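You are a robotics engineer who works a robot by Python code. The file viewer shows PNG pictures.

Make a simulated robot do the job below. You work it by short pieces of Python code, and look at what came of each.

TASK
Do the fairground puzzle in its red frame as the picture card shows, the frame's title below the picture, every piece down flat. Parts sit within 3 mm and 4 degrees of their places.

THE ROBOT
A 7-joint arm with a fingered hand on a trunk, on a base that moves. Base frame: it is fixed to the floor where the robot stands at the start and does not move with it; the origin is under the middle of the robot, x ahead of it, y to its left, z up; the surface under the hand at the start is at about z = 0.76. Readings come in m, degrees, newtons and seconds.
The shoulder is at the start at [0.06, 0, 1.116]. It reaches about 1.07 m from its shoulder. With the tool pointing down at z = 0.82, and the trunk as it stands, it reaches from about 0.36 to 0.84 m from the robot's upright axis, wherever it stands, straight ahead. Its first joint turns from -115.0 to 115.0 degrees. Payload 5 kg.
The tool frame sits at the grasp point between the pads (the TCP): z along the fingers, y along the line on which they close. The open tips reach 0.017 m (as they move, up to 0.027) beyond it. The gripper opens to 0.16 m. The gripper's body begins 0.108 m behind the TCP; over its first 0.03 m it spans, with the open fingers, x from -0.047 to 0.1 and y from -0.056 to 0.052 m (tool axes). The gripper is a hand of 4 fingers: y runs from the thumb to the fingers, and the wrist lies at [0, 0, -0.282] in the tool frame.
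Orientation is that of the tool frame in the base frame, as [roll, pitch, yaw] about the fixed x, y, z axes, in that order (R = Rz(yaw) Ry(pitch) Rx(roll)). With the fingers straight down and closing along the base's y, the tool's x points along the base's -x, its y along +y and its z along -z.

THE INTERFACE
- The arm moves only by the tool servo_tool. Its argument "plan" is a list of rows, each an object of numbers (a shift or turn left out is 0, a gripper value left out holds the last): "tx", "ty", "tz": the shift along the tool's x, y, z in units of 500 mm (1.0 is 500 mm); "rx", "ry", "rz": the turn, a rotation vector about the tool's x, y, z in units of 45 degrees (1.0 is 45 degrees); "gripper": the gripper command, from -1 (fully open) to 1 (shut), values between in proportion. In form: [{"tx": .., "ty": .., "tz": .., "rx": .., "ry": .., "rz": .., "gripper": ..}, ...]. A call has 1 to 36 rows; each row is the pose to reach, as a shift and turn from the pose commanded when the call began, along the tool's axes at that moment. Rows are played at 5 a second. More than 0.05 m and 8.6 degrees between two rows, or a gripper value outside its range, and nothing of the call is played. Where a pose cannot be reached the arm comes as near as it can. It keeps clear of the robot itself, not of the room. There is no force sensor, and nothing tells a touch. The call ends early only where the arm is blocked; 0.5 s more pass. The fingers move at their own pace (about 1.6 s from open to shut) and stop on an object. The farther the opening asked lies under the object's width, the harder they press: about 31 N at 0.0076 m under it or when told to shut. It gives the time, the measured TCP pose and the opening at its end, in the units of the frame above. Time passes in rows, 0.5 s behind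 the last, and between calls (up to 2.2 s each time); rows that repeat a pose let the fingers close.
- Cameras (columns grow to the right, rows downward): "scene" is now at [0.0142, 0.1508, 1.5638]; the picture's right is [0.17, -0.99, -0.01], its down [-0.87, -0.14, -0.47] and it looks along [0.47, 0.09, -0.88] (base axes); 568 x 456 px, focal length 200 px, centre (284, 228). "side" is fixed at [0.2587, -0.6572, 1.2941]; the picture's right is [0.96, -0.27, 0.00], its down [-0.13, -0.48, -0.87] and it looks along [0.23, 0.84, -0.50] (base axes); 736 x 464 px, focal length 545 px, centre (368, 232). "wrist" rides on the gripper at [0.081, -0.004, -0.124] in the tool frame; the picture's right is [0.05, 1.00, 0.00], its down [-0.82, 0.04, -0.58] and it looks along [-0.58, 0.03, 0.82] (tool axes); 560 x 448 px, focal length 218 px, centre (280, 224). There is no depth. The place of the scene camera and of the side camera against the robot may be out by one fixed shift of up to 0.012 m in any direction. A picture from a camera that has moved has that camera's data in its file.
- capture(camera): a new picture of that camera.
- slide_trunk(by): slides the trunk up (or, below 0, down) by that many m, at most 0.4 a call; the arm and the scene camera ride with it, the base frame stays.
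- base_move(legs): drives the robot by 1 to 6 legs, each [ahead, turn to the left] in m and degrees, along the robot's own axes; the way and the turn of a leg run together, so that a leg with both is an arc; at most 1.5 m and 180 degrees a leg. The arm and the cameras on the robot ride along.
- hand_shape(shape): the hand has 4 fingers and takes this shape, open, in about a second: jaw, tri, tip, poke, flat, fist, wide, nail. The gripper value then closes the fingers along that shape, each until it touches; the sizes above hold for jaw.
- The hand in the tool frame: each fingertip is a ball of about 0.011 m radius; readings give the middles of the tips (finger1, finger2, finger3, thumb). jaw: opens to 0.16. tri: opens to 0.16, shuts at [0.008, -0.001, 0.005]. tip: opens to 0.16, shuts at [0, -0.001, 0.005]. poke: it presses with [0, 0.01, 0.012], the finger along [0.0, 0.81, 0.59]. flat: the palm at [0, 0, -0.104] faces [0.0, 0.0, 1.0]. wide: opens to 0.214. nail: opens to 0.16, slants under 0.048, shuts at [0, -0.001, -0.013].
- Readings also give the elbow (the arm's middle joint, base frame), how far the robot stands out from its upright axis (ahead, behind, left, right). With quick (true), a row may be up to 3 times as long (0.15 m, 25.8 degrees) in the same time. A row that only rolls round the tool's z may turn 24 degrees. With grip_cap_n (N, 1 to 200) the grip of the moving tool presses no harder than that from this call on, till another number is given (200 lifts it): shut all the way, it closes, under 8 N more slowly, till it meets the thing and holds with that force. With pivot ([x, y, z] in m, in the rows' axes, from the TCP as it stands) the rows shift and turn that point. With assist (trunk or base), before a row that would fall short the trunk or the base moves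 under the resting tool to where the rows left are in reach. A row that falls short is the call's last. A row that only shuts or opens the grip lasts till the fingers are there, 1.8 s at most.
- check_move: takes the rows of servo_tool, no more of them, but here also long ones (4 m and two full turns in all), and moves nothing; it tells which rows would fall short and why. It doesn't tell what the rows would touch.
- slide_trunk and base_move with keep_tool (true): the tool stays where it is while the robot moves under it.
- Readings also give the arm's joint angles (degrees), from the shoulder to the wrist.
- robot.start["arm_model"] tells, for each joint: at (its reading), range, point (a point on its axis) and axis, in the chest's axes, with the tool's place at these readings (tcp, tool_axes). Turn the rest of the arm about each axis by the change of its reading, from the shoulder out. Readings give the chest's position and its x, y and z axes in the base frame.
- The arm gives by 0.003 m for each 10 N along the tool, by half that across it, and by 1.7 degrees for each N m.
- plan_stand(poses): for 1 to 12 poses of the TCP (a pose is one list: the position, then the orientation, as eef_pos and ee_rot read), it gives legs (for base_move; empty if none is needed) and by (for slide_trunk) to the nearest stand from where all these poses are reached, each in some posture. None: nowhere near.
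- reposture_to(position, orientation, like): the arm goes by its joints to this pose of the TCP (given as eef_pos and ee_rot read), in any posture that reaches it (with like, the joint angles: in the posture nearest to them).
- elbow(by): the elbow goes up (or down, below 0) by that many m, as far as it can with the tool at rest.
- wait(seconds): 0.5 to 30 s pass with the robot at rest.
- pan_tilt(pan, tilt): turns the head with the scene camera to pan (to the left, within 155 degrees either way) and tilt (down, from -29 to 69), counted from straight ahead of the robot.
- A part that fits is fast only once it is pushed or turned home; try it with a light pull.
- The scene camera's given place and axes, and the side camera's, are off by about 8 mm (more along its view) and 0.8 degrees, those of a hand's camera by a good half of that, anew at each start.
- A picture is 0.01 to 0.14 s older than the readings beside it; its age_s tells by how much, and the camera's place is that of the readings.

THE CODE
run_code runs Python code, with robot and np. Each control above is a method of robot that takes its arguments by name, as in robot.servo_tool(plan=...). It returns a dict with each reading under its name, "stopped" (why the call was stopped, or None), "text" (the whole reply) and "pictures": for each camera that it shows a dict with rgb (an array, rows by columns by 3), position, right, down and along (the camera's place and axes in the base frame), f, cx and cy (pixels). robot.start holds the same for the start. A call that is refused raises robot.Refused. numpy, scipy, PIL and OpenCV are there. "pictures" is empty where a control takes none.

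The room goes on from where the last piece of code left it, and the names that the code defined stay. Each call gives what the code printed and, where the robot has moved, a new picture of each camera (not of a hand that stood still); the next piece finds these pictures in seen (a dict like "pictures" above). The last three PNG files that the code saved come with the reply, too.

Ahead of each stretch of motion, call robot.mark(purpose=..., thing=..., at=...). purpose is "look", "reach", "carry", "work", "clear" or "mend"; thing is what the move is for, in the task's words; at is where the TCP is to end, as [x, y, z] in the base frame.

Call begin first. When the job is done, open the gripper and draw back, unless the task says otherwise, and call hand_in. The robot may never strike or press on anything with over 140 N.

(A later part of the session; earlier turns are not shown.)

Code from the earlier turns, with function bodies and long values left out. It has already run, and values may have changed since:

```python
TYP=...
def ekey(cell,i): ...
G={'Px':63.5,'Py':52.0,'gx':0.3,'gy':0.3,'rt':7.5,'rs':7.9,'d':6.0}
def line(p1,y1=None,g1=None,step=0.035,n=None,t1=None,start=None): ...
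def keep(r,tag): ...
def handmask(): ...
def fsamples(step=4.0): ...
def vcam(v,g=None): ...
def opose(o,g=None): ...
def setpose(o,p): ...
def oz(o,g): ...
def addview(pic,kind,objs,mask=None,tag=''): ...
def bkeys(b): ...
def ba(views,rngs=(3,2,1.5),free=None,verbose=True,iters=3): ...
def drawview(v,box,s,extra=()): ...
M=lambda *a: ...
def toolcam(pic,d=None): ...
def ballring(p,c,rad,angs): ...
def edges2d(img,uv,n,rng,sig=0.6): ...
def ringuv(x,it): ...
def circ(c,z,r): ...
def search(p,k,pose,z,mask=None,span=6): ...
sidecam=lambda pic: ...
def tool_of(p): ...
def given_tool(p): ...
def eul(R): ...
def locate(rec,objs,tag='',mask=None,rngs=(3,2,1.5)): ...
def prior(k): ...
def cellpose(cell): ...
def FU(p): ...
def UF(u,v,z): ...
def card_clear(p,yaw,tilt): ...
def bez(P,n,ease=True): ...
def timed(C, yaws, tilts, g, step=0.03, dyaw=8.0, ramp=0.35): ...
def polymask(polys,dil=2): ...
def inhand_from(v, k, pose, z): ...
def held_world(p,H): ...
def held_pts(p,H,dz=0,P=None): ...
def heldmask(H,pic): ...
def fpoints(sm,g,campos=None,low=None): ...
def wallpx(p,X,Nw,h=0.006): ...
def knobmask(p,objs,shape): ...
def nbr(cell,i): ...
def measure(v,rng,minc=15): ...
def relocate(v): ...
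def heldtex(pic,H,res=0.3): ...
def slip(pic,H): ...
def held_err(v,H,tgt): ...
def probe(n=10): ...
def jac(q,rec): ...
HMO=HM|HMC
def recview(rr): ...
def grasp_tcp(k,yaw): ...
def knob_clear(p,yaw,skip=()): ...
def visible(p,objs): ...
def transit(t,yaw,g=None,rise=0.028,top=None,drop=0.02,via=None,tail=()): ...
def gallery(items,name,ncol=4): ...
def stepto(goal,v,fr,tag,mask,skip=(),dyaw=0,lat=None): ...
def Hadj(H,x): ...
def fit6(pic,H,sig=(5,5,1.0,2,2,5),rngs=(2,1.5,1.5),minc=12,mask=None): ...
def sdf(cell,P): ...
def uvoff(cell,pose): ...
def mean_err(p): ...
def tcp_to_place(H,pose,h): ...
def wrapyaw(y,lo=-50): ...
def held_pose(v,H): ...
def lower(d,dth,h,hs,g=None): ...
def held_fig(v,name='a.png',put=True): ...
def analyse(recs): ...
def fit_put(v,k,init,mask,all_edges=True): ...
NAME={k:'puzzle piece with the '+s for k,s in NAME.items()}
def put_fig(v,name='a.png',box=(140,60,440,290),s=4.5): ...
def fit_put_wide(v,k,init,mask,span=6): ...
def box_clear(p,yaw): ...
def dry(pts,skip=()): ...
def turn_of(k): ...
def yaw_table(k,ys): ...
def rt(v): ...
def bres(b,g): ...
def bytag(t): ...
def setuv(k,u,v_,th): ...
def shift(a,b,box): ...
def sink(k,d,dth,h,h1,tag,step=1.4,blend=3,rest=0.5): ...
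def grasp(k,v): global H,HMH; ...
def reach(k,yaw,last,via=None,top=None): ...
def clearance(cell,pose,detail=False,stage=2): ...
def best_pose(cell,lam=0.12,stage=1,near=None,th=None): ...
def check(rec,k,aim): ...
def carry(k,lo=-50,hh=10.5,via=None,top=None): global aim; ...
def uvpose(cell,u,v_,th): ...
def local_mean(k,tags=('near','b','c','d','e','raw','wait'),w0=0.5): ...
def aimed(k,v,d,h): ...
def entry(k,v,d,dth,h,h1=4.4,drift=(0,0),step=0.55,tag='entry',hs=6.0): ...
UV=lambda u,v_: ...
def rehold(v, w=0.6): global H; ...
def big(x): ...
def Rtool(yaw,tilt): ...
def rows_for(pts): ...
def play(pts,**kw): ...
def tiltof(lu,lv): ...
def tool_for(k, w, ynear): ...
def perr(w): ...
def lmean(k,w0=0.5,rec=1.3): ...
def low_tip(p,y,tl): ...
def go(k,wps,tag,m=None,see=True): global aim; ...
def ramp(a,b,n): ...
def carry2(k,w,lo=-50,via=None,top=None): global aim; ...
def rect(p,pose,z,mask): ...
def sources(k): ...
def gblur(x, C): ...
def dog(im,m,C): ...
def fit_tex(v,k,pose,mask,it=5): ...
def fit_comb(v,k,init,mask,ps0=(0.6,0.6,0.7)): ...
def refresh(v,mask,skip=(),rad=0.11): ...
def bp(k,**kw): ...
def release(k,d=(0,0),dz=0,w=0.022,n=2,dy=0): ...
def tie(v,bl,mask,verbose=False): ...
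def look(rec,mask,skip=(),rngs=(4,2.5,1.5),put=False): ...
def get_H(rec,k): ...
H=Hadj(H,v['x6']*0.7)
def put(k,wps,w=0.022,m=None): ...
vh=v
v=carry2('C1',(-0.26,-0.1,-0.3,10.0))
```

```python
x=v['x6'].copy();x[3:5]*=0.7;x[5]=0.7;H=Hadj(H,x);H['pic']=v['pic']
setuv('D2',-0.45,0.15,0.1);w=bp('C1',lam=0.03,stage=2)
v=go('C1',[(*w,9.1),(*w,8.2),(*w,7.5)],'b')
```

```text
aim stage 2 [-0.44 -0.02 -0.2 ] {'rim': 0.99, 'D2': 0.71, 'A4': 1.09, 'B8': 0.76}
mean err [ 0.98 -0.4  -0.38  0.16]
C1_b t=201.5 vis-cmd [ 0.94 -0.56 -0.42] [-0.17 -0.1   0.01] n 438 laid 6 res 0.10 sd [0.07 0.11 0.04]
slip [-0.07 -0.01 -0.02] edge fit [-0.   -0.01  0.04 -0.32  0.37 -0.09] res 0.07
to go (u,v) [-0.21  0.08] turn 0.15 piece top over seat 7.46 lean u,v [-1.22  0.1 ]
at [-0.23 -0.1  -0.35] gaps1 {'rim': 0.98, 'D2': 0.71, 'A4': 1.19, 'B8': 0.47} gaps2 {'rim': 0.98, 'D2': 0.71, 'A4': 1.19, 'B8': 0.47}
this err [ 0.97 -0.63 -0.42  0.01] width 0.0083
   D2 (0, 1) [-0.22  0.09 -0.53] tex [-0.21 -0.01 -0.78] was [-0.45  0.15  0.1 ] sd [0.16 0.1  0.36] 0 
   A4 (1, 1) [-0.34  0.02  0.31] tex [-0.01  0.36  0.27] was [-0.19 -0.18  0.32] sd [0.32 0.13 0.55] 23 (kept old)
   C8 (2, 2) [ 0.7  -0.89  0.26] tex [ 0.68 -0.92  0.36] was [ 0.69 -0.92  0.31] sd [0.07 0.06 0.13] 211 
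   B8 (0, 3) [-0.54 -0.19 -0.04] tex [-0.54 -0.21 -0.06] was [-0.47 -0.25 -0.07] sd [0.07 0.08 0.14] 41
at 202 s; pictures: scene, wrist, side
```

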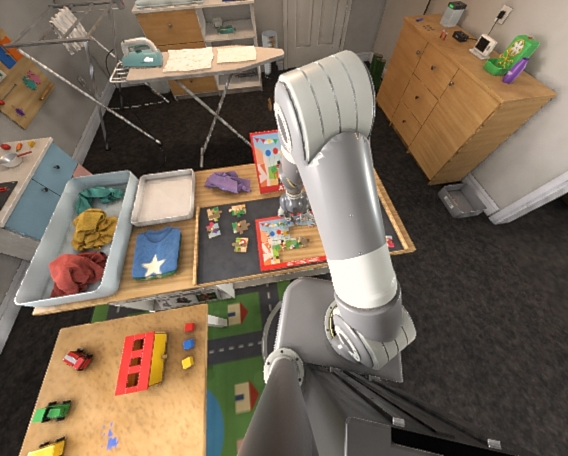

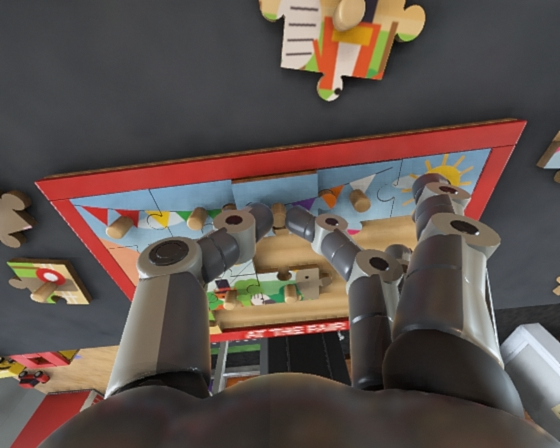

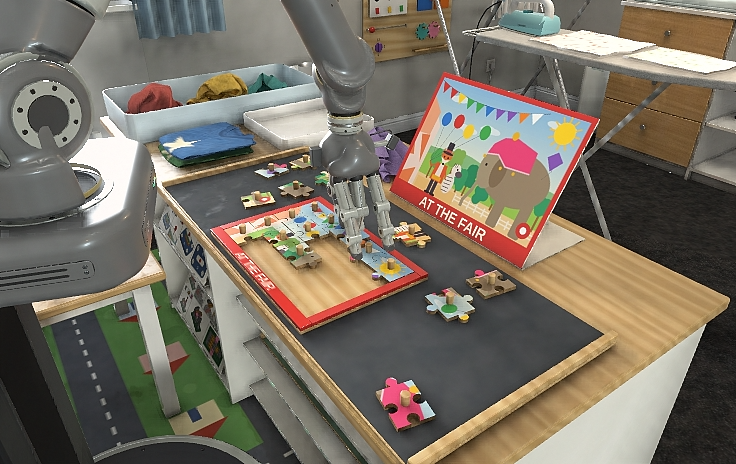

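```python
setuv('D2',-0.4,0.13,0.0)
w=(-0.33,-0.05,-0.2)
v=go('C1',ramp((*w,7.5),(*w,3.2),7),'entry');held_fig(v)
```

```text
mean err [ 0.99 -0.51 -0.4   0.09]
C1_entry t=203.3 vis-cmd [ 0.51 -0.89 -0.86] [-0.16 -0.06 -0.06] n 352 laid 6 res 0.11 sd [0.07 0.12 0.04]
slip [-0.03 -0.04  0.09] edge fit [ 0.13 -0.28  0.22 -2.33 -1.12  0.59] res 0.10
to go (u,v) [-0.26  0.58] turn 0.16 piece top over seat 2.74 lean u,v [-1.23  0.07]
at [-0.07 -0.63 -0.36] gaps1 {'rim': 1.51, 'D2': 0.24, 'A4': 1.0, 'B8': 0.23} gaps2 {'rim': 1.51, 'D2': 0.24, 'A4': 1.0, 'B8': -0.0}
this err [ 0.53 -0.94 -0.86 -0.06] width 0.0083
   D2 (0, 1) [-0.19 -0.25 -0.92] tex [-0.19 -0.43 -1.36] was [-0.4   0.13  0.  ] sd [0.16 0.1  0.36] 0 
   A4 (1, 1) [-0.37 -0.11  0.34] tex [-0.57 -0.24  0.24] was [-0.19 -0.18  0.32] sd [0.28 0.12 0.52] 28 (kept old)
   C8 (2, 2) [ 0.68 -0.91  0.31] tex [ 0.72 -0.97  0.44] was [ 0.7  -0.89  0.26] sd [0.07 0.07 0.14] 205 
   B8 (0, 3) [-0.56 -0.29  0.04] tex [-0.56 -0.29  0.06] was [-0.54 -0.19 -0.04] sd [0.07 0.08 0.14] 40
at 203 s; pictures: scene, wrist, side, a.png
```

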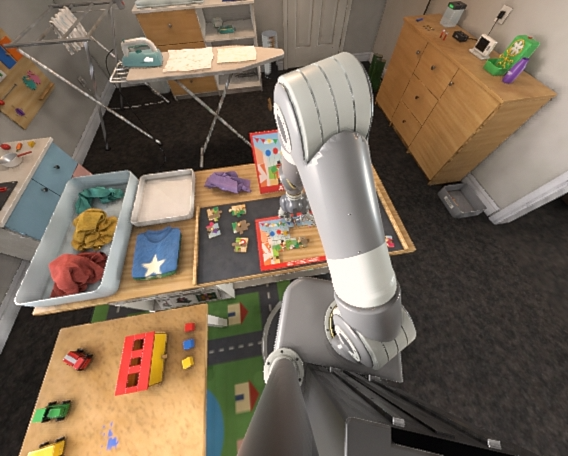

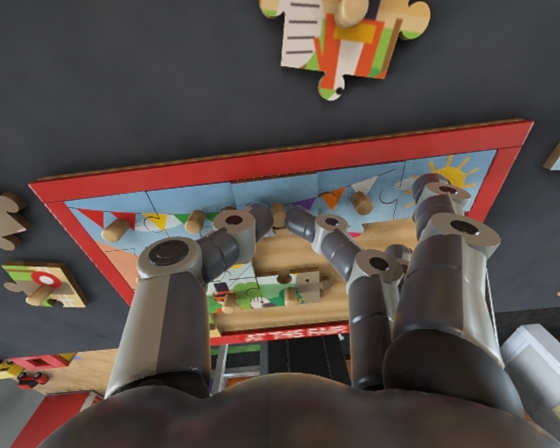

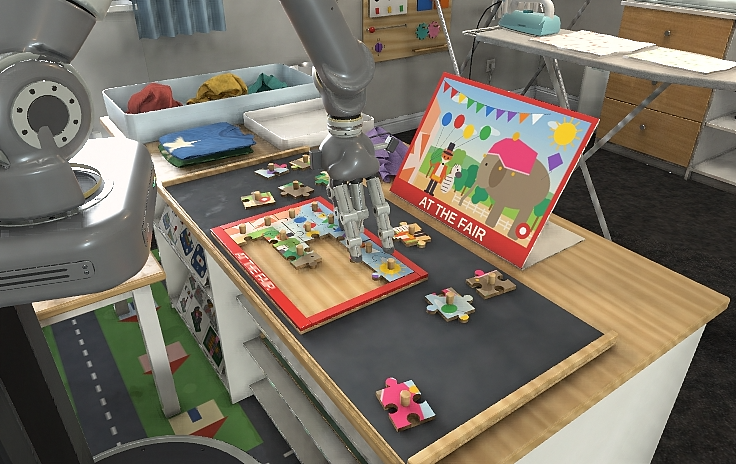

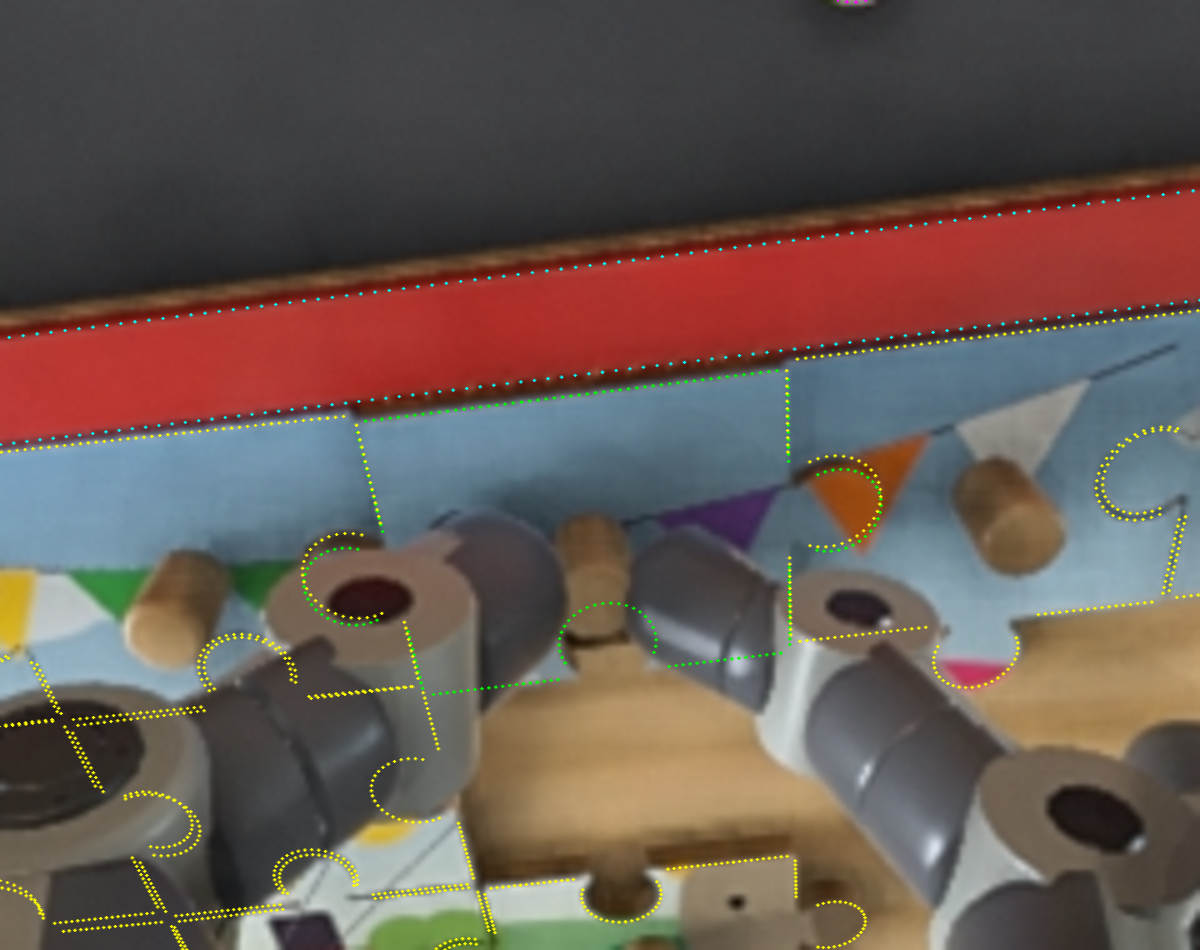

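```python
v=put('C1',[(-0.15,-0.25,-0.1,2.4),(-0.15,-0.2,0,1.8)]);put_fig(v)
yaw_table('B7',[-20,0,19.6,40,160,180,199.6,220]);print(TYP[(1,2)])
```

```text
C1_open t=205.2 vis-cmd [ 0.32 -0.86 -0.64] [-0.1  -0.09  0.17] n 318 laid 6 res 0.11 sd [0.07 0.11 0.04]
laid C1 [ 0.33 -0.81  0.32] sd [0.19 0.12 0.42] 0 held said [-0.13 -0.65  0.16] h 1.8
   D2 (0, 1) [-0.19 -0.24 -1.13] tex [-0.19 -0.27 -1.22] was [-0.19 -0.25 -0.92] sd [0.16 0.1  0.37] 0 
   A4 (1, 1) [-0.31  0.13  0.45] tex [0.17 0.61 0.48] was [-0.19 -0.18  0.32] sd [0.32 0.13 0.55] 21 (kept old)
   C8 (2, 2) [ 0.71 -0.89  0.2 ] tex [ 0.68 -0.92  0.32] was [ 0.68 -0.91  0.31] sd [0.07 0.07 0.13] 211 
   B8 (0, 3) [-0.54 -0.28  0.13] tex [-0.54 -0.28  0.14] was [-0.56 -0.29  0.04] sd [0.08 0.08 0.15] 24 
B7 pick -20: knobs 56 rails 61 card 141 ['place 167: knobs 12 card 157']
B7 pick 0: knobs 65 rails 50 card 131 ['place 187: knobs 5 card 190']
B7 pick 20: knobs 61 rails 52 card 124 ['place 207: knobs 8 card 225']
B7 pick 40: knobs 61 rails 50 card 130 ['place 227: knobs 8 card 219']
B7 pick 160: knobs 43 rails 129 card 76 ['place -13: knobs 21 card 202']
B7 pick 180: knobs 16 rails 120 card 104 ['place 7: knobs 17 card 193']
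B7 pick 200: knobs -1 rails 117 card 137 ['place 27: knobs 10 card 193']
B7 pick 220: knobs -0 rails 120 card 154 ['place 47: knobs 9 card 163']
(1, -1, 1, 1)
at 205 s; pictures: scene, wrist, side, a.png
```

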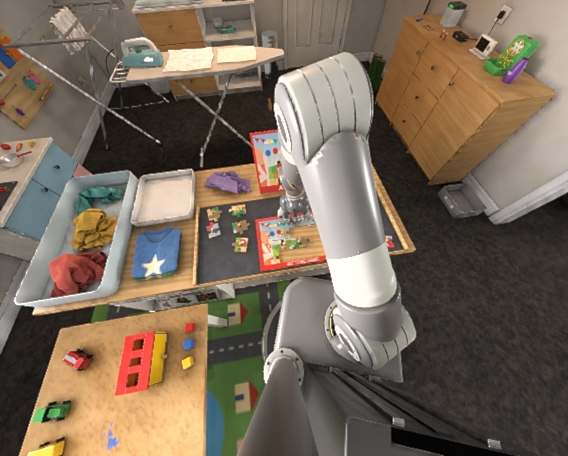

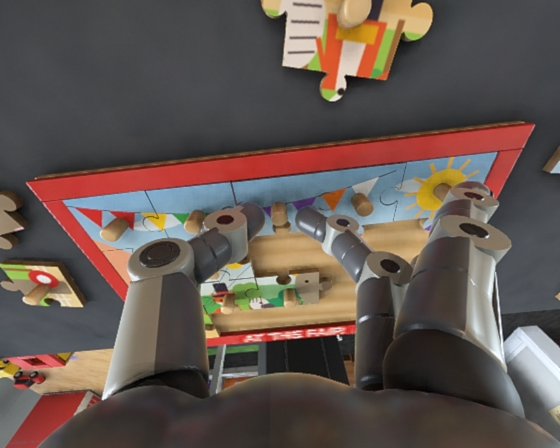

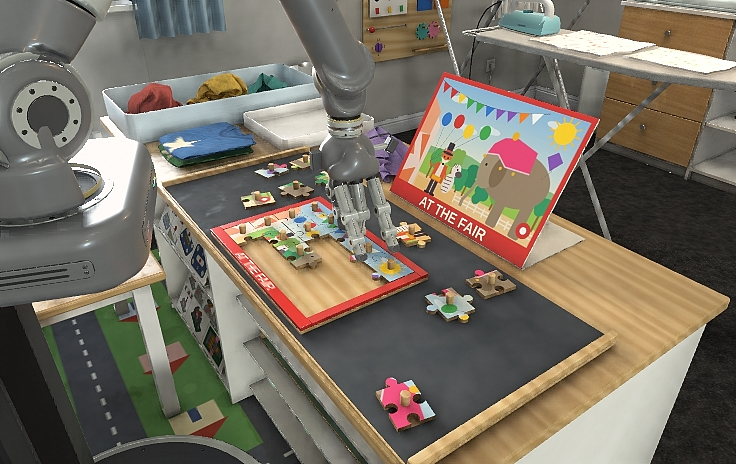

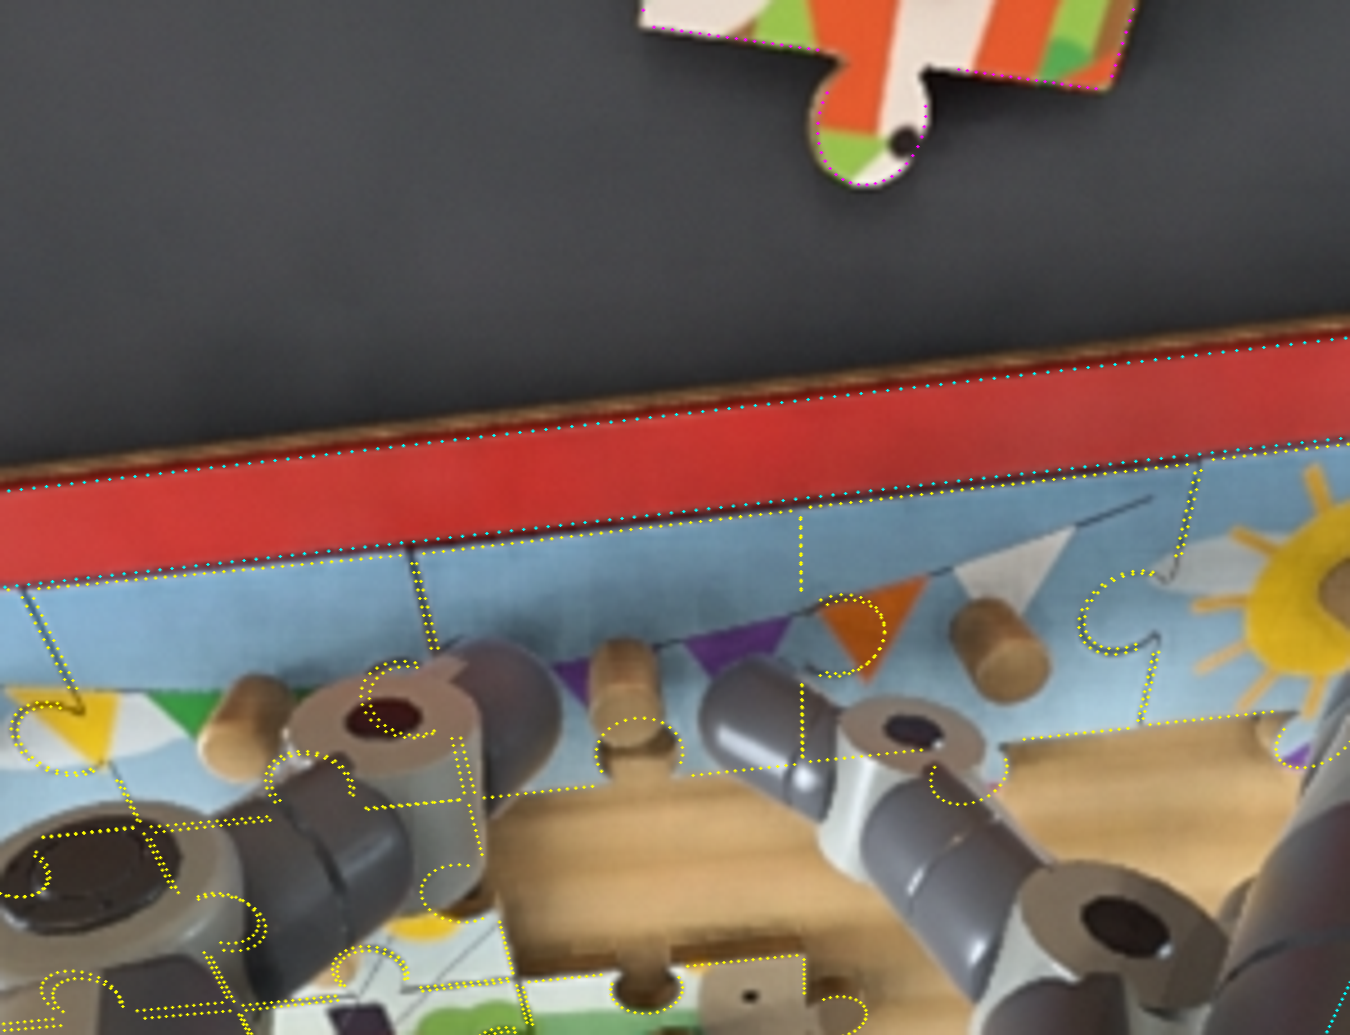

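```python
setuv('D2',-0.3,-0.05,-0.4);setuv('A4',-0.25,0.0,0.25);print(NAME['B7'])
bp('B7',lam=0.03)
v=reach('B7',15,'C1')
```

```text
puzzle piece with the green balloon
aim stage 2 [ 0.32 -0.59 -0.28] {'D2': 2.01, 'A4': 0.14, 'A6': 1.1, 'C8': 0.26, 'B8': 1.2, 'C1': 0.26}
aim stage 1 [-0.11 -0.75 -0.5 ] {'D2': 1.75, 'A4': 0.3, 'A6': 0.68, 'C8': 0.56, 'B8': 1.5, 'C1': 0.31}
15 rows; every row is in reach ; card 0.136 rails 0.063 knobs 0.0135 D7
B7_hover t=208.4 vis-cmd [ 0.2   0.13 -1.47] [-0.1  -0.15  0.14] n 282 laid 3 res 0.14 sd [0.09 0.16 0.08]
piece found [ 0.01 -0.02  0.04] (np.float64(0.09943397119755511), 120)
at 208 s; pictures: scene, wrist, side
```

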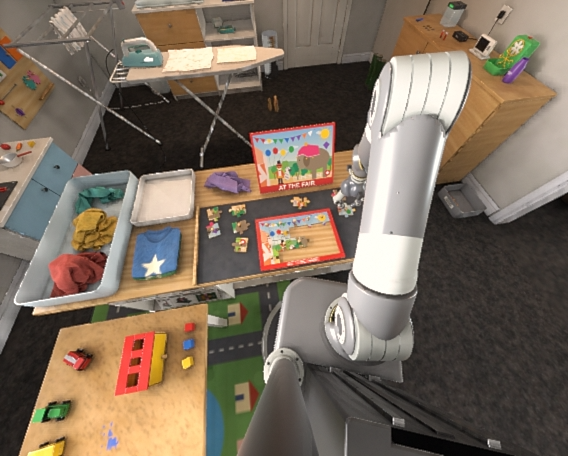

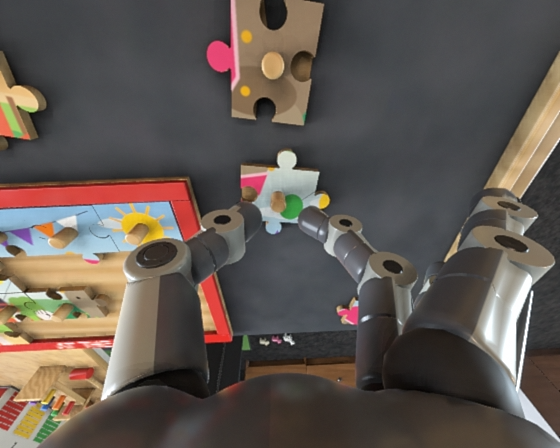

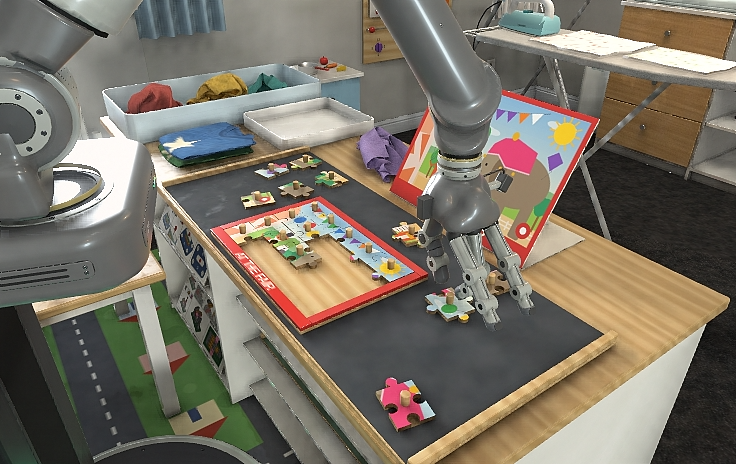

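```python
v=grasp('B7',v);held_fig(v,put=False)
print([(n,round(G[ekey((1,2),i)],1)) for i,n in enumerate('LRTB')],G['d'],G['rt'],G['rs'],G['gx'],G['gy'])
```

```text
width 0.009 [-0.0001, 0.0131, 0.0055] [0.0005, -0.0163, 0.0036]
B7_shut t=211.0 vis-cmd [-0.09 -0.11  0.22] [-0.06 -0.21  0.06] n 255 laid 0 res 0.12 sd [0.13 0.15 0.1 ]
in hand [ 0.17 -1.75 22.38] adj [ 0.06 -0.06  0.28  0.01 -0.75 -0.29] sd [0.04 0.09 0.17 0.17 0.23 0.08] res 0.115 n 191 moved [-0.03 -0.47 -1.41]
[('L', np.float64(1.1)), ('R', np.float64(-0.2)), ('T', np.float64(0.8)), ('B', np.float64(-4.1))] 6.78946434419002 7.330053720184452 8.167565078882463 0.416497889688537 0.40222804476035784
at 211 s; pictures: scene, wrist, side, a.png
```

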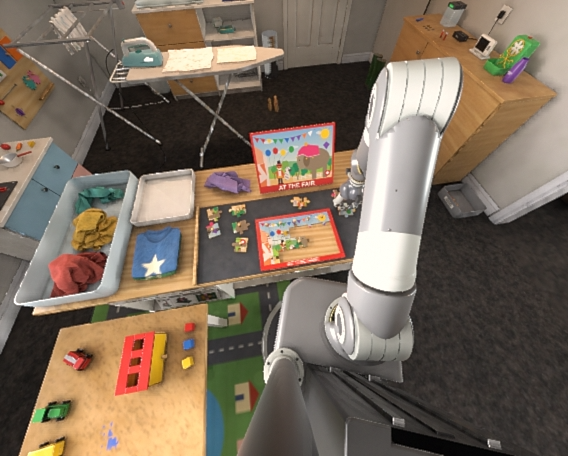

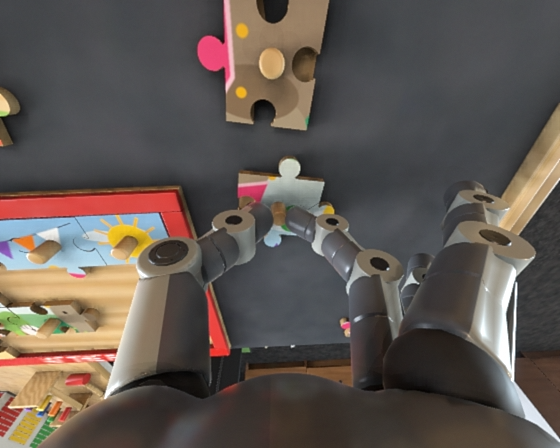

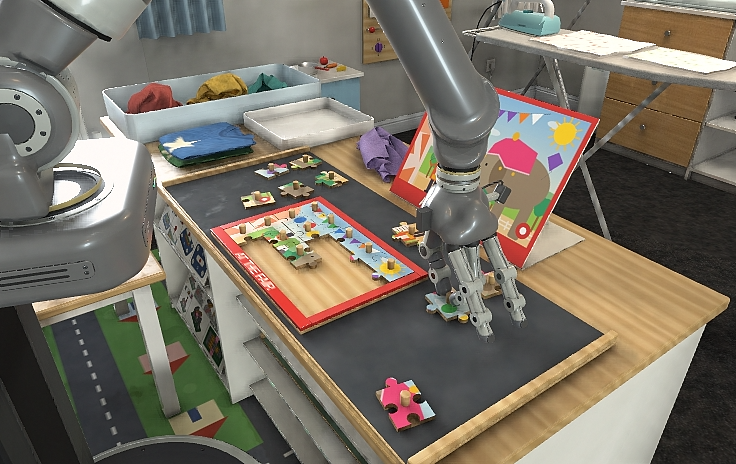

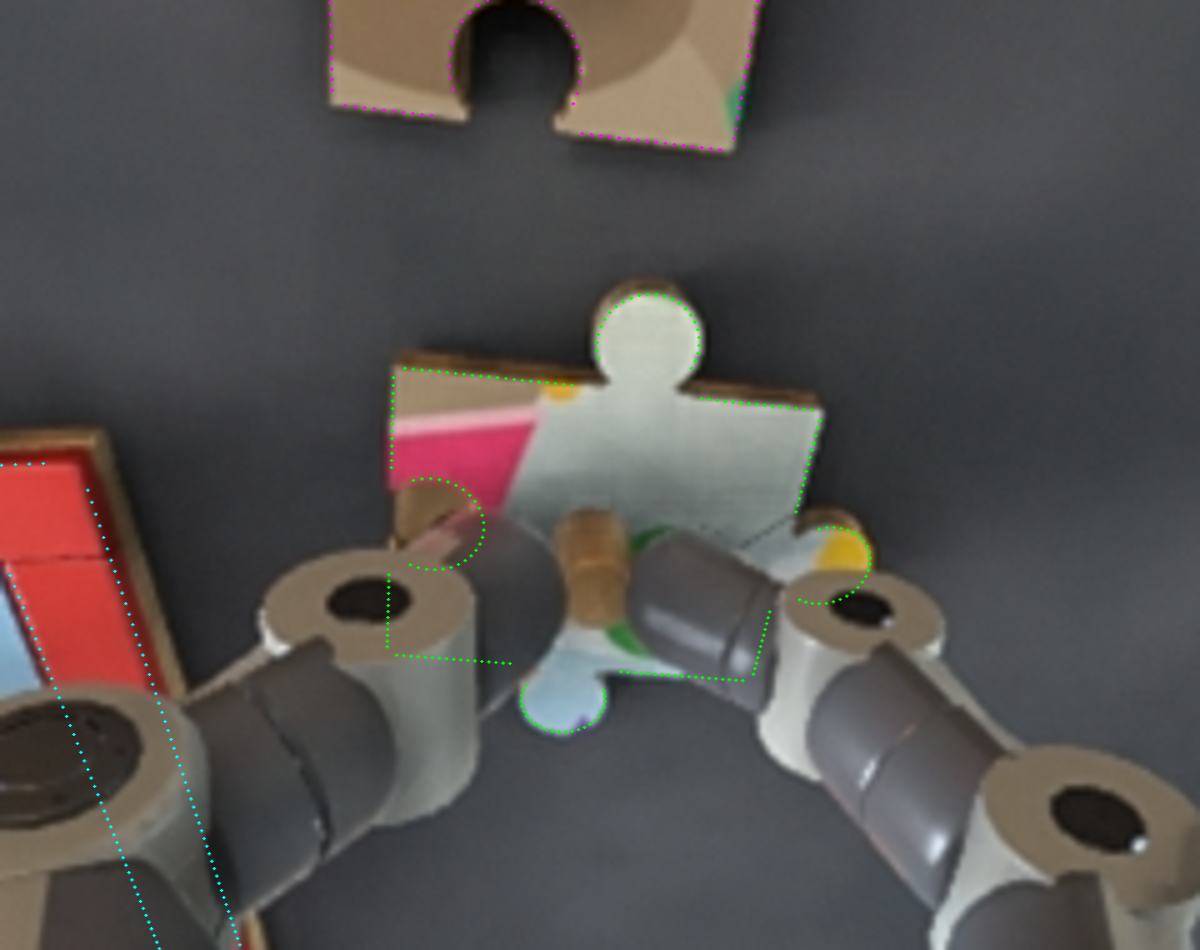

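```python
v=carry2('B7',(0.95,-0.85,0.15,11.3,-4.2,0));held_fig(v)
```

```text
yaw 204.3 clear at seat (np.float64(0.012505438377301593), 'A3')
32 rows; every row is in reach ; card 0.109 rails 0.053 knobs 0.0212 A3
B7_near t=217.7 vis-cmd [-0.16 -1.35  0.13] [-0.08 -0.1   0.06] n 411 laid 7 res 0.11 sd [0.13 0.12 0.05]
slip [-0.02 -0.08 -0.22] edge fit [ 0.04 -0.01 -0.06 -0.11 -0.16 -0.42] res 0.12
to go (u,v) [-0.46  0.78] turn -0.04 piece top over seat 11.89 lean u,v [-3.24  0.28]
at [ 1.41 -1.63  0.19] gaps1 {'A4': -1.55, 'A6': 2.23, 'C8': 0.06, 'B8': 1.97, 'C1': 1.56} gaps2 {'A4': -1.55, 'A6': 2.23, 'C8': -0.31, 'B8': 1.97, 'C1': -0.28}
this err [-0.12 -1.38  0.13  0.06] [6.2, 33.9, 32.8, 129.6, -38.1, 28.0, -70.7]
   A4 (1, 1) [-0.14 -0.04  0.14] tex [-0.13 -0.04  0.13] was [-0.25  0.    0.25] sd [0.1  0.09 0.23] 0 
   A6 (2, 1) [ 0.54 -0.68  1.08] tex [ 0.53 -0.73  1.06] was [ 0.53 -0.74  0.99] sd [0.05 0.06 0.09] 89 
   C8 (2, 2) [ 0.93 -0.6   0.13] tex [ 0.87 -0.61 -0.  ] was [ 0.71 -0.89  0.2 ] sd [0.06 0.06 0.12] 120 
   B8 (0, 3) [-0.3  -0.37  0.34] tex [ 0.71 -0.65  0.43] was [-0.54 -0.28  0.13] sd [0.11 0.19 0.34] 64 
   C1 (0, 2) [-0.1  -0.24  1.18] tex [-0.13 -0.11  1.5 ] was [ 0.33 -0.81  0.32] sd [0.19 0.15 0.32] 0
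at 218 s; pictures: scene, wrist, side, a.png
```

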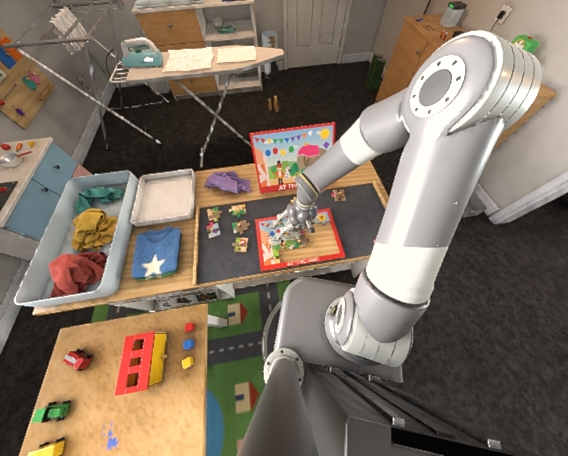

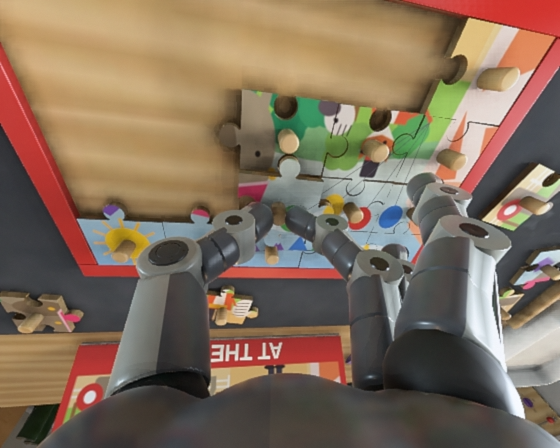

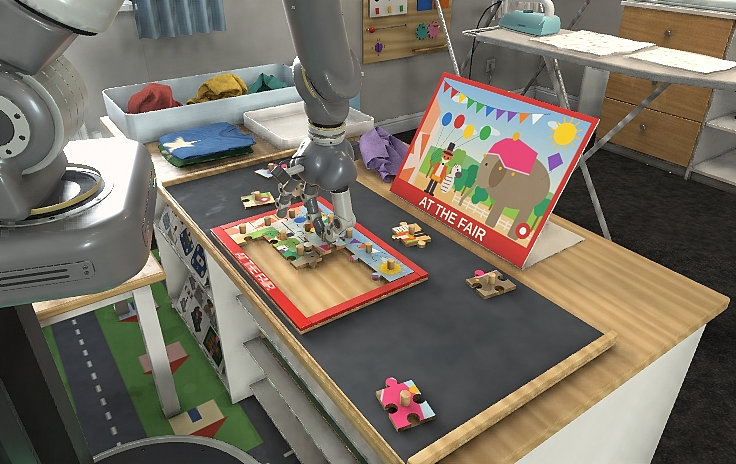

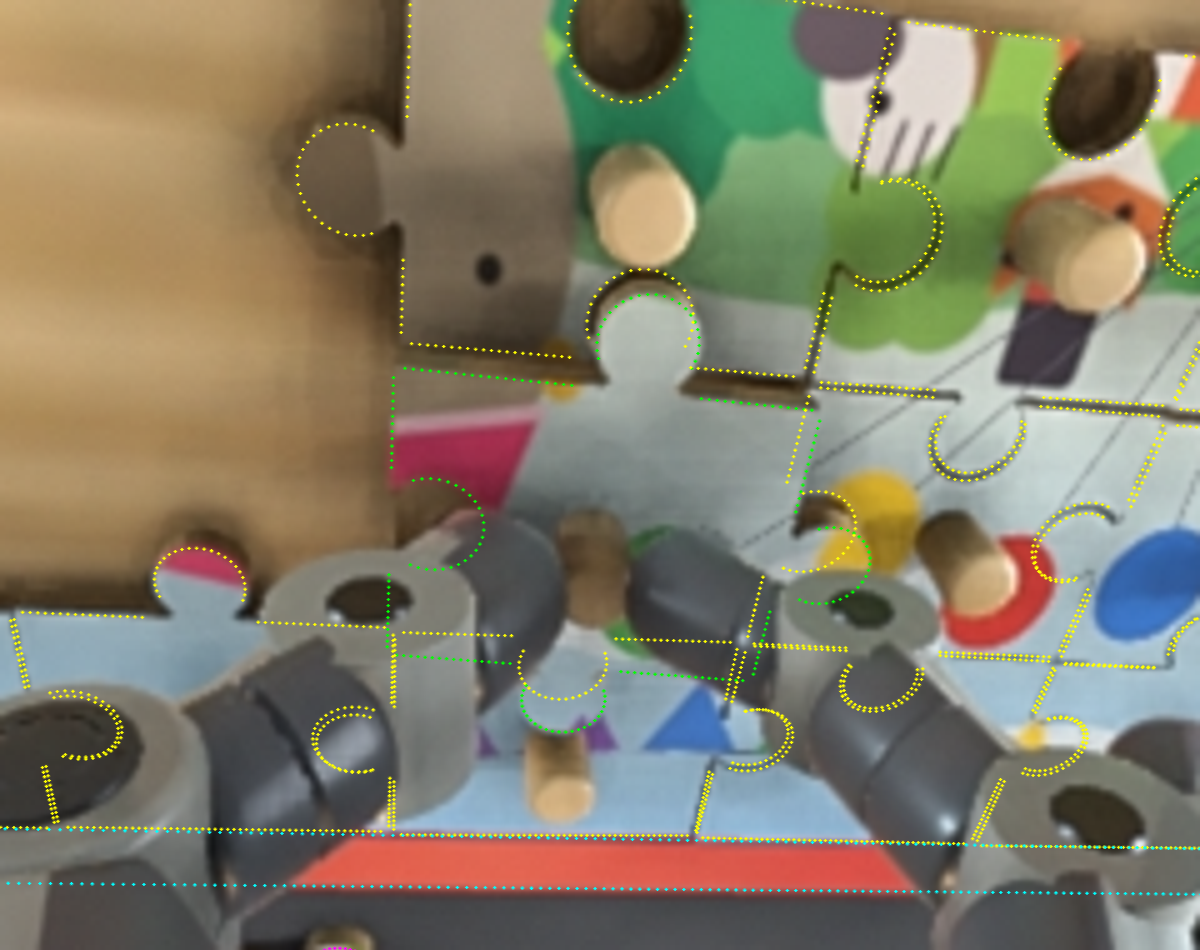

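```python
rehold(v,1.0);setuv('C1',0.35,-0.55,0.4)
w=(1.0,-0.58,0.35)
v=go('B7',[(*w,10.6,-4.7,0),(*w,9.6,-5.2,0),(*w,8.9,-5.2,0)],'b');setuv('C1',0.35,-0.55,0.4)
```

```text
mean err [ 0.04 -1.18 -0.04  0.04]
B7_b t=218.8 vis-cmd [ 0.41 -2.12  0.61] [ 0.06 -0.3   0.07] n 402 laid 7 res 0.07 sd [0.12 0.12 0.05]
slip [ 0.02 -0.   -0.  ] edge fit [ 0.01  0.07 -0.13 -0.06 -0.07 -0.1 ] res 0.14
to go (u,v) [-1.02 -0.15] turn -0.01 piece top over seat 9.55 lean u,v [-4.31  0.54]
at [ 2.02 -0.43  0.36] gaps1 {'A4': -0.79, 'A6': 2.98, 'C8': 0.84, 'B8': 0.49, 'C1': 0.68} gaps2 {'A4': -0.79, 'A6': 2.98, 'C8': -0.51, 'B8': 0.49, 'C1': -0.5}
this err [ 0.53 -2.09  0.6   0.07] width 0.009
   A4 (1, 1) [-0.18 -0.04  0.12] tex [-0.18 -0.04  0.11] was [-0.14 -0.04  0.14] sd [0.1  0.09 0.23] 0 
   A6 (2, 1) [ 0.52 -0.65  1.1 ] tex [ 0.53 -0.7   1.1 ] was [ 0.54 -0.68  1.08] sd [0.05 0.06 0.09] 89 
   C8 (2, 2) [ 0.92 -0.55  0.13] tex [ 0.88 -0.56  0.02] was [ 0.93 -0.6   0.13] sd [0.06 0.06 0.12] 132 
   B8 (0, 3) [-0.38 -0.31  0.35] tex [ 0.23 -0.46  0.14] was [-0.3  -0.37  0.34] sd [0.11 0.19 0.34] 63 
   C1 (0, 2) [ 0.08 -0.14  0.27] tex [ 0.07 -0.12  0.28] was [ 0.35 -0.55  0.4 ] sd [0.17 0.15 0.31] 0
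at 219 s; pictures: scene, wrist, side
```

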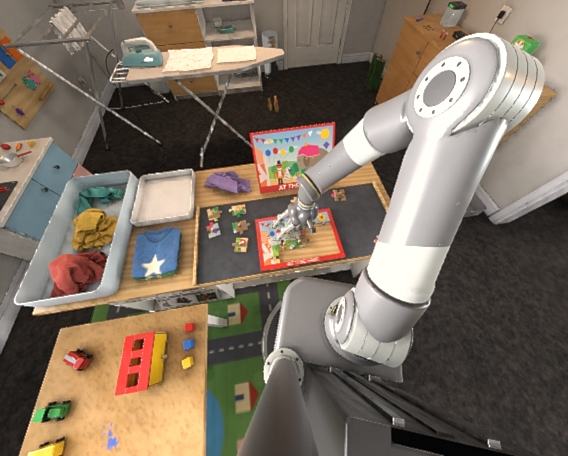

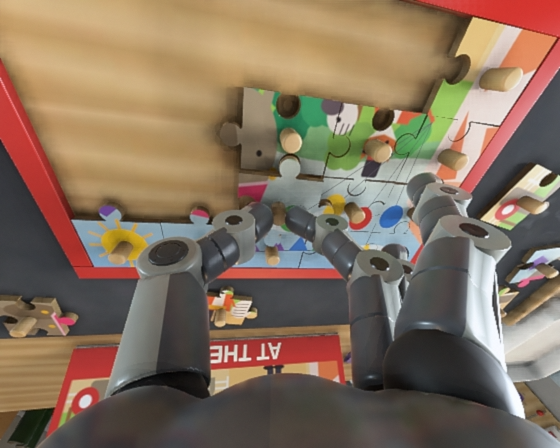

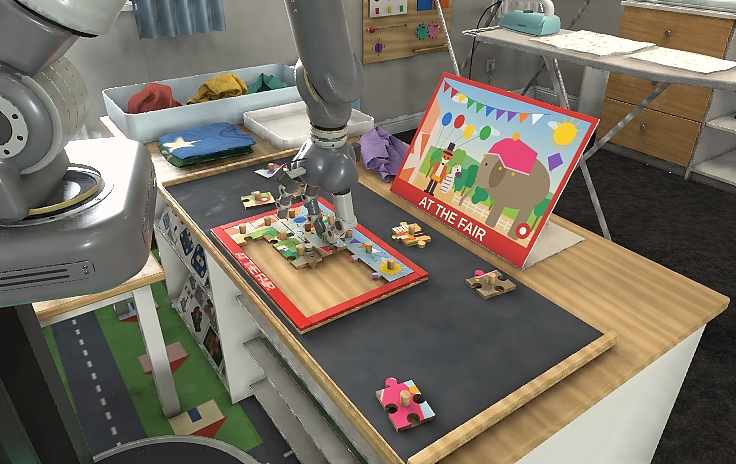

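```python
w=(0.9,-0.52,0.35)
v=go('B7',[(*w,8.2,-5.2,0),(*w,7.2,-5.2,0)]+ramp((*w,7.2,-5.2,0),(*w,3.9,-5.2,0),6),'entry');setuv('C1',0.3,-0.5,0.35);held_fig(v)
```

```text
mean err [ 0.27 -1.63  0.28  0.05]
B7_entry t=220.5 vis-cmd [ 0.32 -1.11  0.81] [ 0.04 -0.27  0.04] n 382 laid 7 res 0.13 sd [0.13 0.12 0.05]
slip [ 0.03  0.01 -0.02] edge fit [-0.01  0.12 -0.3  -0.07 -0.08 -0.14] res 0.12
to go (u,v) [ 0.45 -0.33] turn 0.04 piece top over seat 4.43 lean u,v [-4.3  0.5]
at [ 0.45 -0.19  0.31] gaps1 {'D2': 1.86, 'A4': 0.2, 'A6': 1.48, 'C8': 1.06, 'B8': 0.44, 'C1': 0.4} gaps2 {'D2': 1.86, 'A4': 0.2, 'A6': 1.48, 'C8': 0.47, 'B8': 0.44, 'C1': 0.4}
this err [ 0.43 -1.09  0.81  0.04] width 0.009
   A4 (1, 1) [-0.15 -0.03  0.13] tex [-0.15 -0.03  0.13] was [-0.18 -0.04  0.12] sd [0.1  0.09 0.24] 0 
   A6 (2, 1) [ 0.51 -0.69  1.11] tex [ 0.51 -0.72  1.07] was [ 0.52 -0.65  1.1 ] sd [0.04 0.06 0.09] 89 
   C8 (2, 2) [ 0.83 -0.59  0.2 ] tex [ 0.8  -0.57  0.11] was [ 0.92 -0.55  0.13] sd [0.05 0.05 0.11] 128 
   B8 (0, 3) [-0.48 -0.4   0.44] tex [-0.96 -0.28  0.34] was [-0.38 -0.31  0.35] sd [0.12 0.19 0.34] 63 
   C1 (0, 2) [ 0.11 -0.62  0.04] tex [ 0.1  -0.64 -0.01] was [ 0.35 -0.55  0.4 ] sd [0.14 0.12 0.25] 0
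at 221 s; pictures: scene, wrist, side, a.png
```

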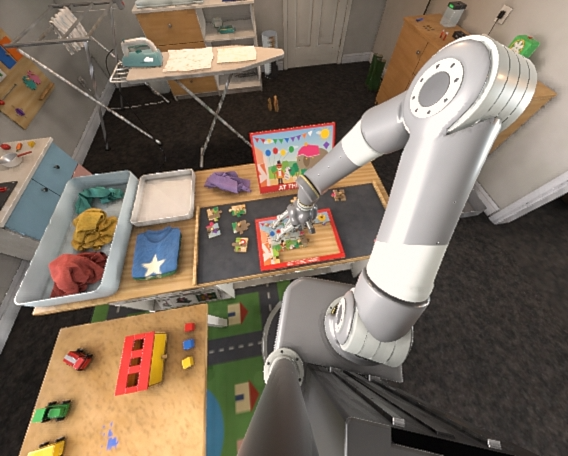

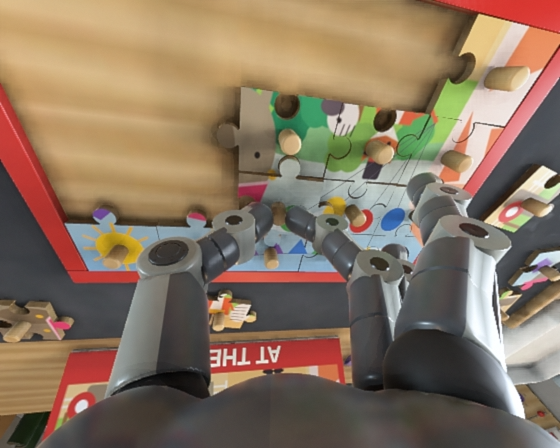

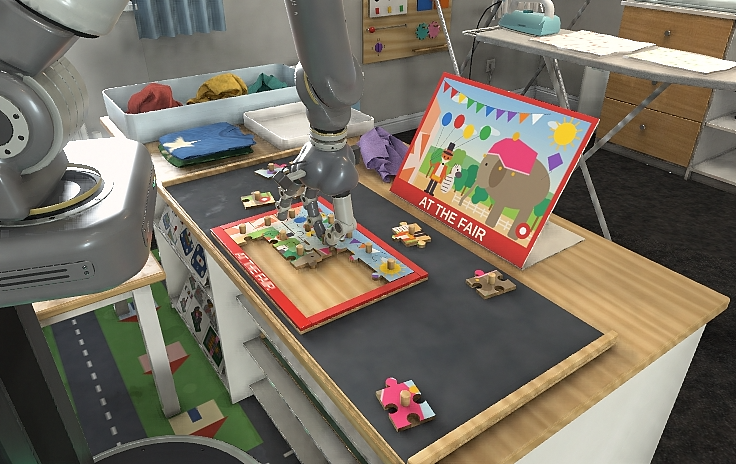

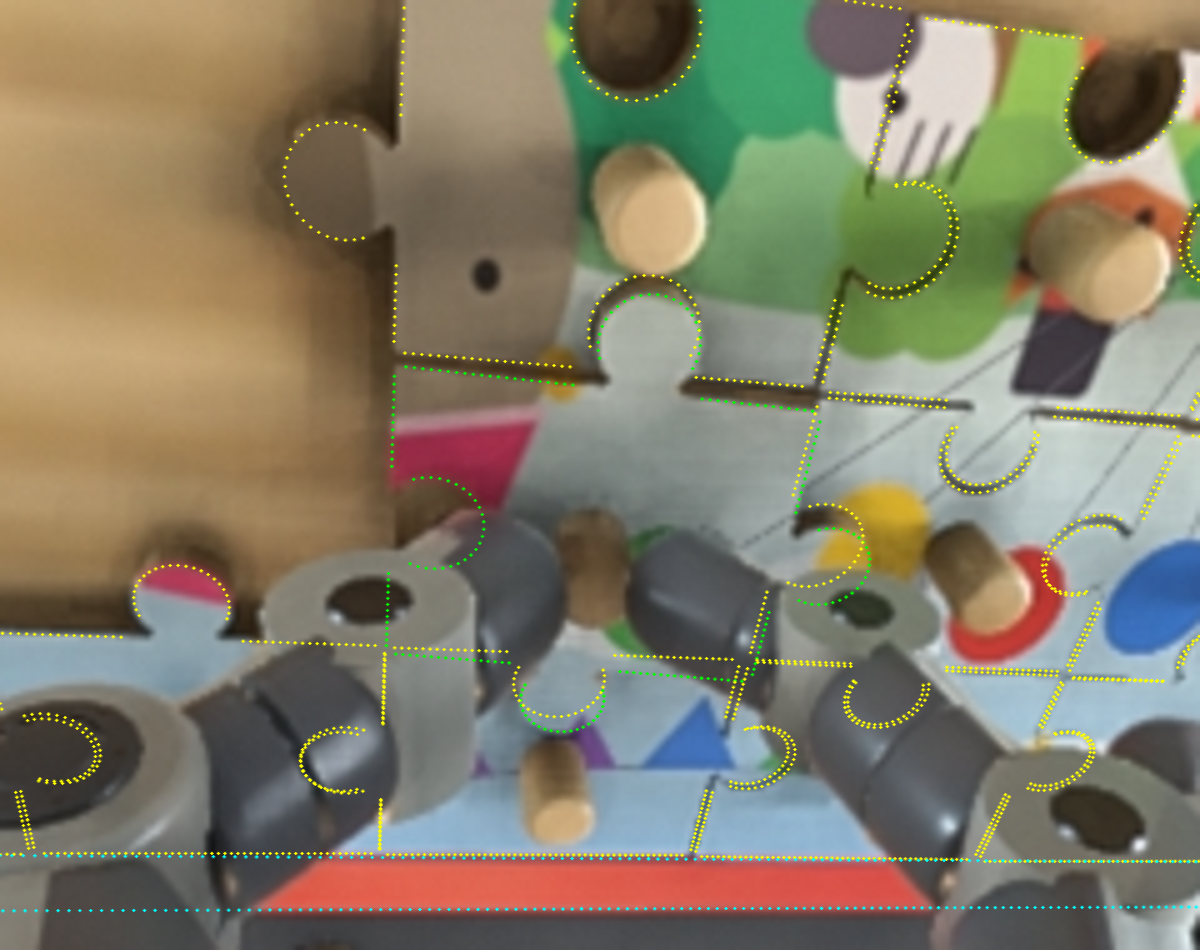

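```python
v=go('B7',[(0.3,-0.1,0.1,4.0,-5.2,0),(0.2,-0.1,0,3.5,-5.0,0),(0.15,-0.1,0,3.2,-4.3,0),(0.1,-0.1,0,2.9,-3.5,0),(0.1,-0.1,0,2.6,-2.6,0),(0.1,-0.1,0,2.3,-1.7,0),(0.1,-0.1,0,2.0,-1.0,0)],'set',m=lmean('B7',rec=1.6));held_fig(v)
```

```text
mean err [ 0.35 -1.41  0.54  0.05]
B7_set t=222.2 vis-cmd [ 0.29 -1.32 -0.56] [ 0.24  0.11 -0.07] n 410 laid 7 res 0.12 sd [0.13 0.12 0.05]
slip [-0.03 -0.01 -0.07] edge fit [-0.63 -0.19 -0.05 -2.3   1.4   1.12] res 0.13
to go (u,v) [0.21 0.04] turn 0.12 piece top over seat 0.89 lean u,v [-0.41  0.18]
at [-0.11 -0.14 -0.12] gaps1 {'D2': 1.39, 'A4': 0.74, 'A6': 1.04, 'C8': 1.07, 'B8': 0.72, 'C1': 0.2} gaps2 {'D2': 1.39, 'A4': 0.74, 'A6': 1.04, 'C8': -0.22, 'B8': 0.72, 'C1': 0.2}
this err [ 0.24 -1.23 -0.57 -0.07] width 0.009
   A4 (1, 1) [-0.29 -0.19 -0.14] tex [-0.29 -0.2  -0.17] was [-0.15 -0.03  0.13] sd [0.1  0.09 0.23] 0 
   A6 (2, 1) [ 0.48 -0.78  1.01] tex [ 0.48 -0.8   0.99] was [ 0.51 -0.69  1.11] sd [0.04 0.06 0.09] 89 
   C8 (2, 2) [ 0.02 -0.15  1.05] tex [-0.01 -0.14  0.99] was [ 0.83 -0.59  0.2 ] sd [0.06 0.05 0.12] 117 
   B8 (0, 3) [-0.42 -0.41  0.4 ] tex [ 0.02 -0.49  0.04] was [-0.48 -0.4   0.44] sd [0.12 0.2  0.34] 63 
   C1 (0, 2) [-0.43 -0.19  0.04] tex [-0.46 -0.19  0.02] was [ 0.3  -0.5   0.35] sd [0.11 0.11 0.22] 0
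at 222 s; pictures: scene, wrist, side, a.png
```

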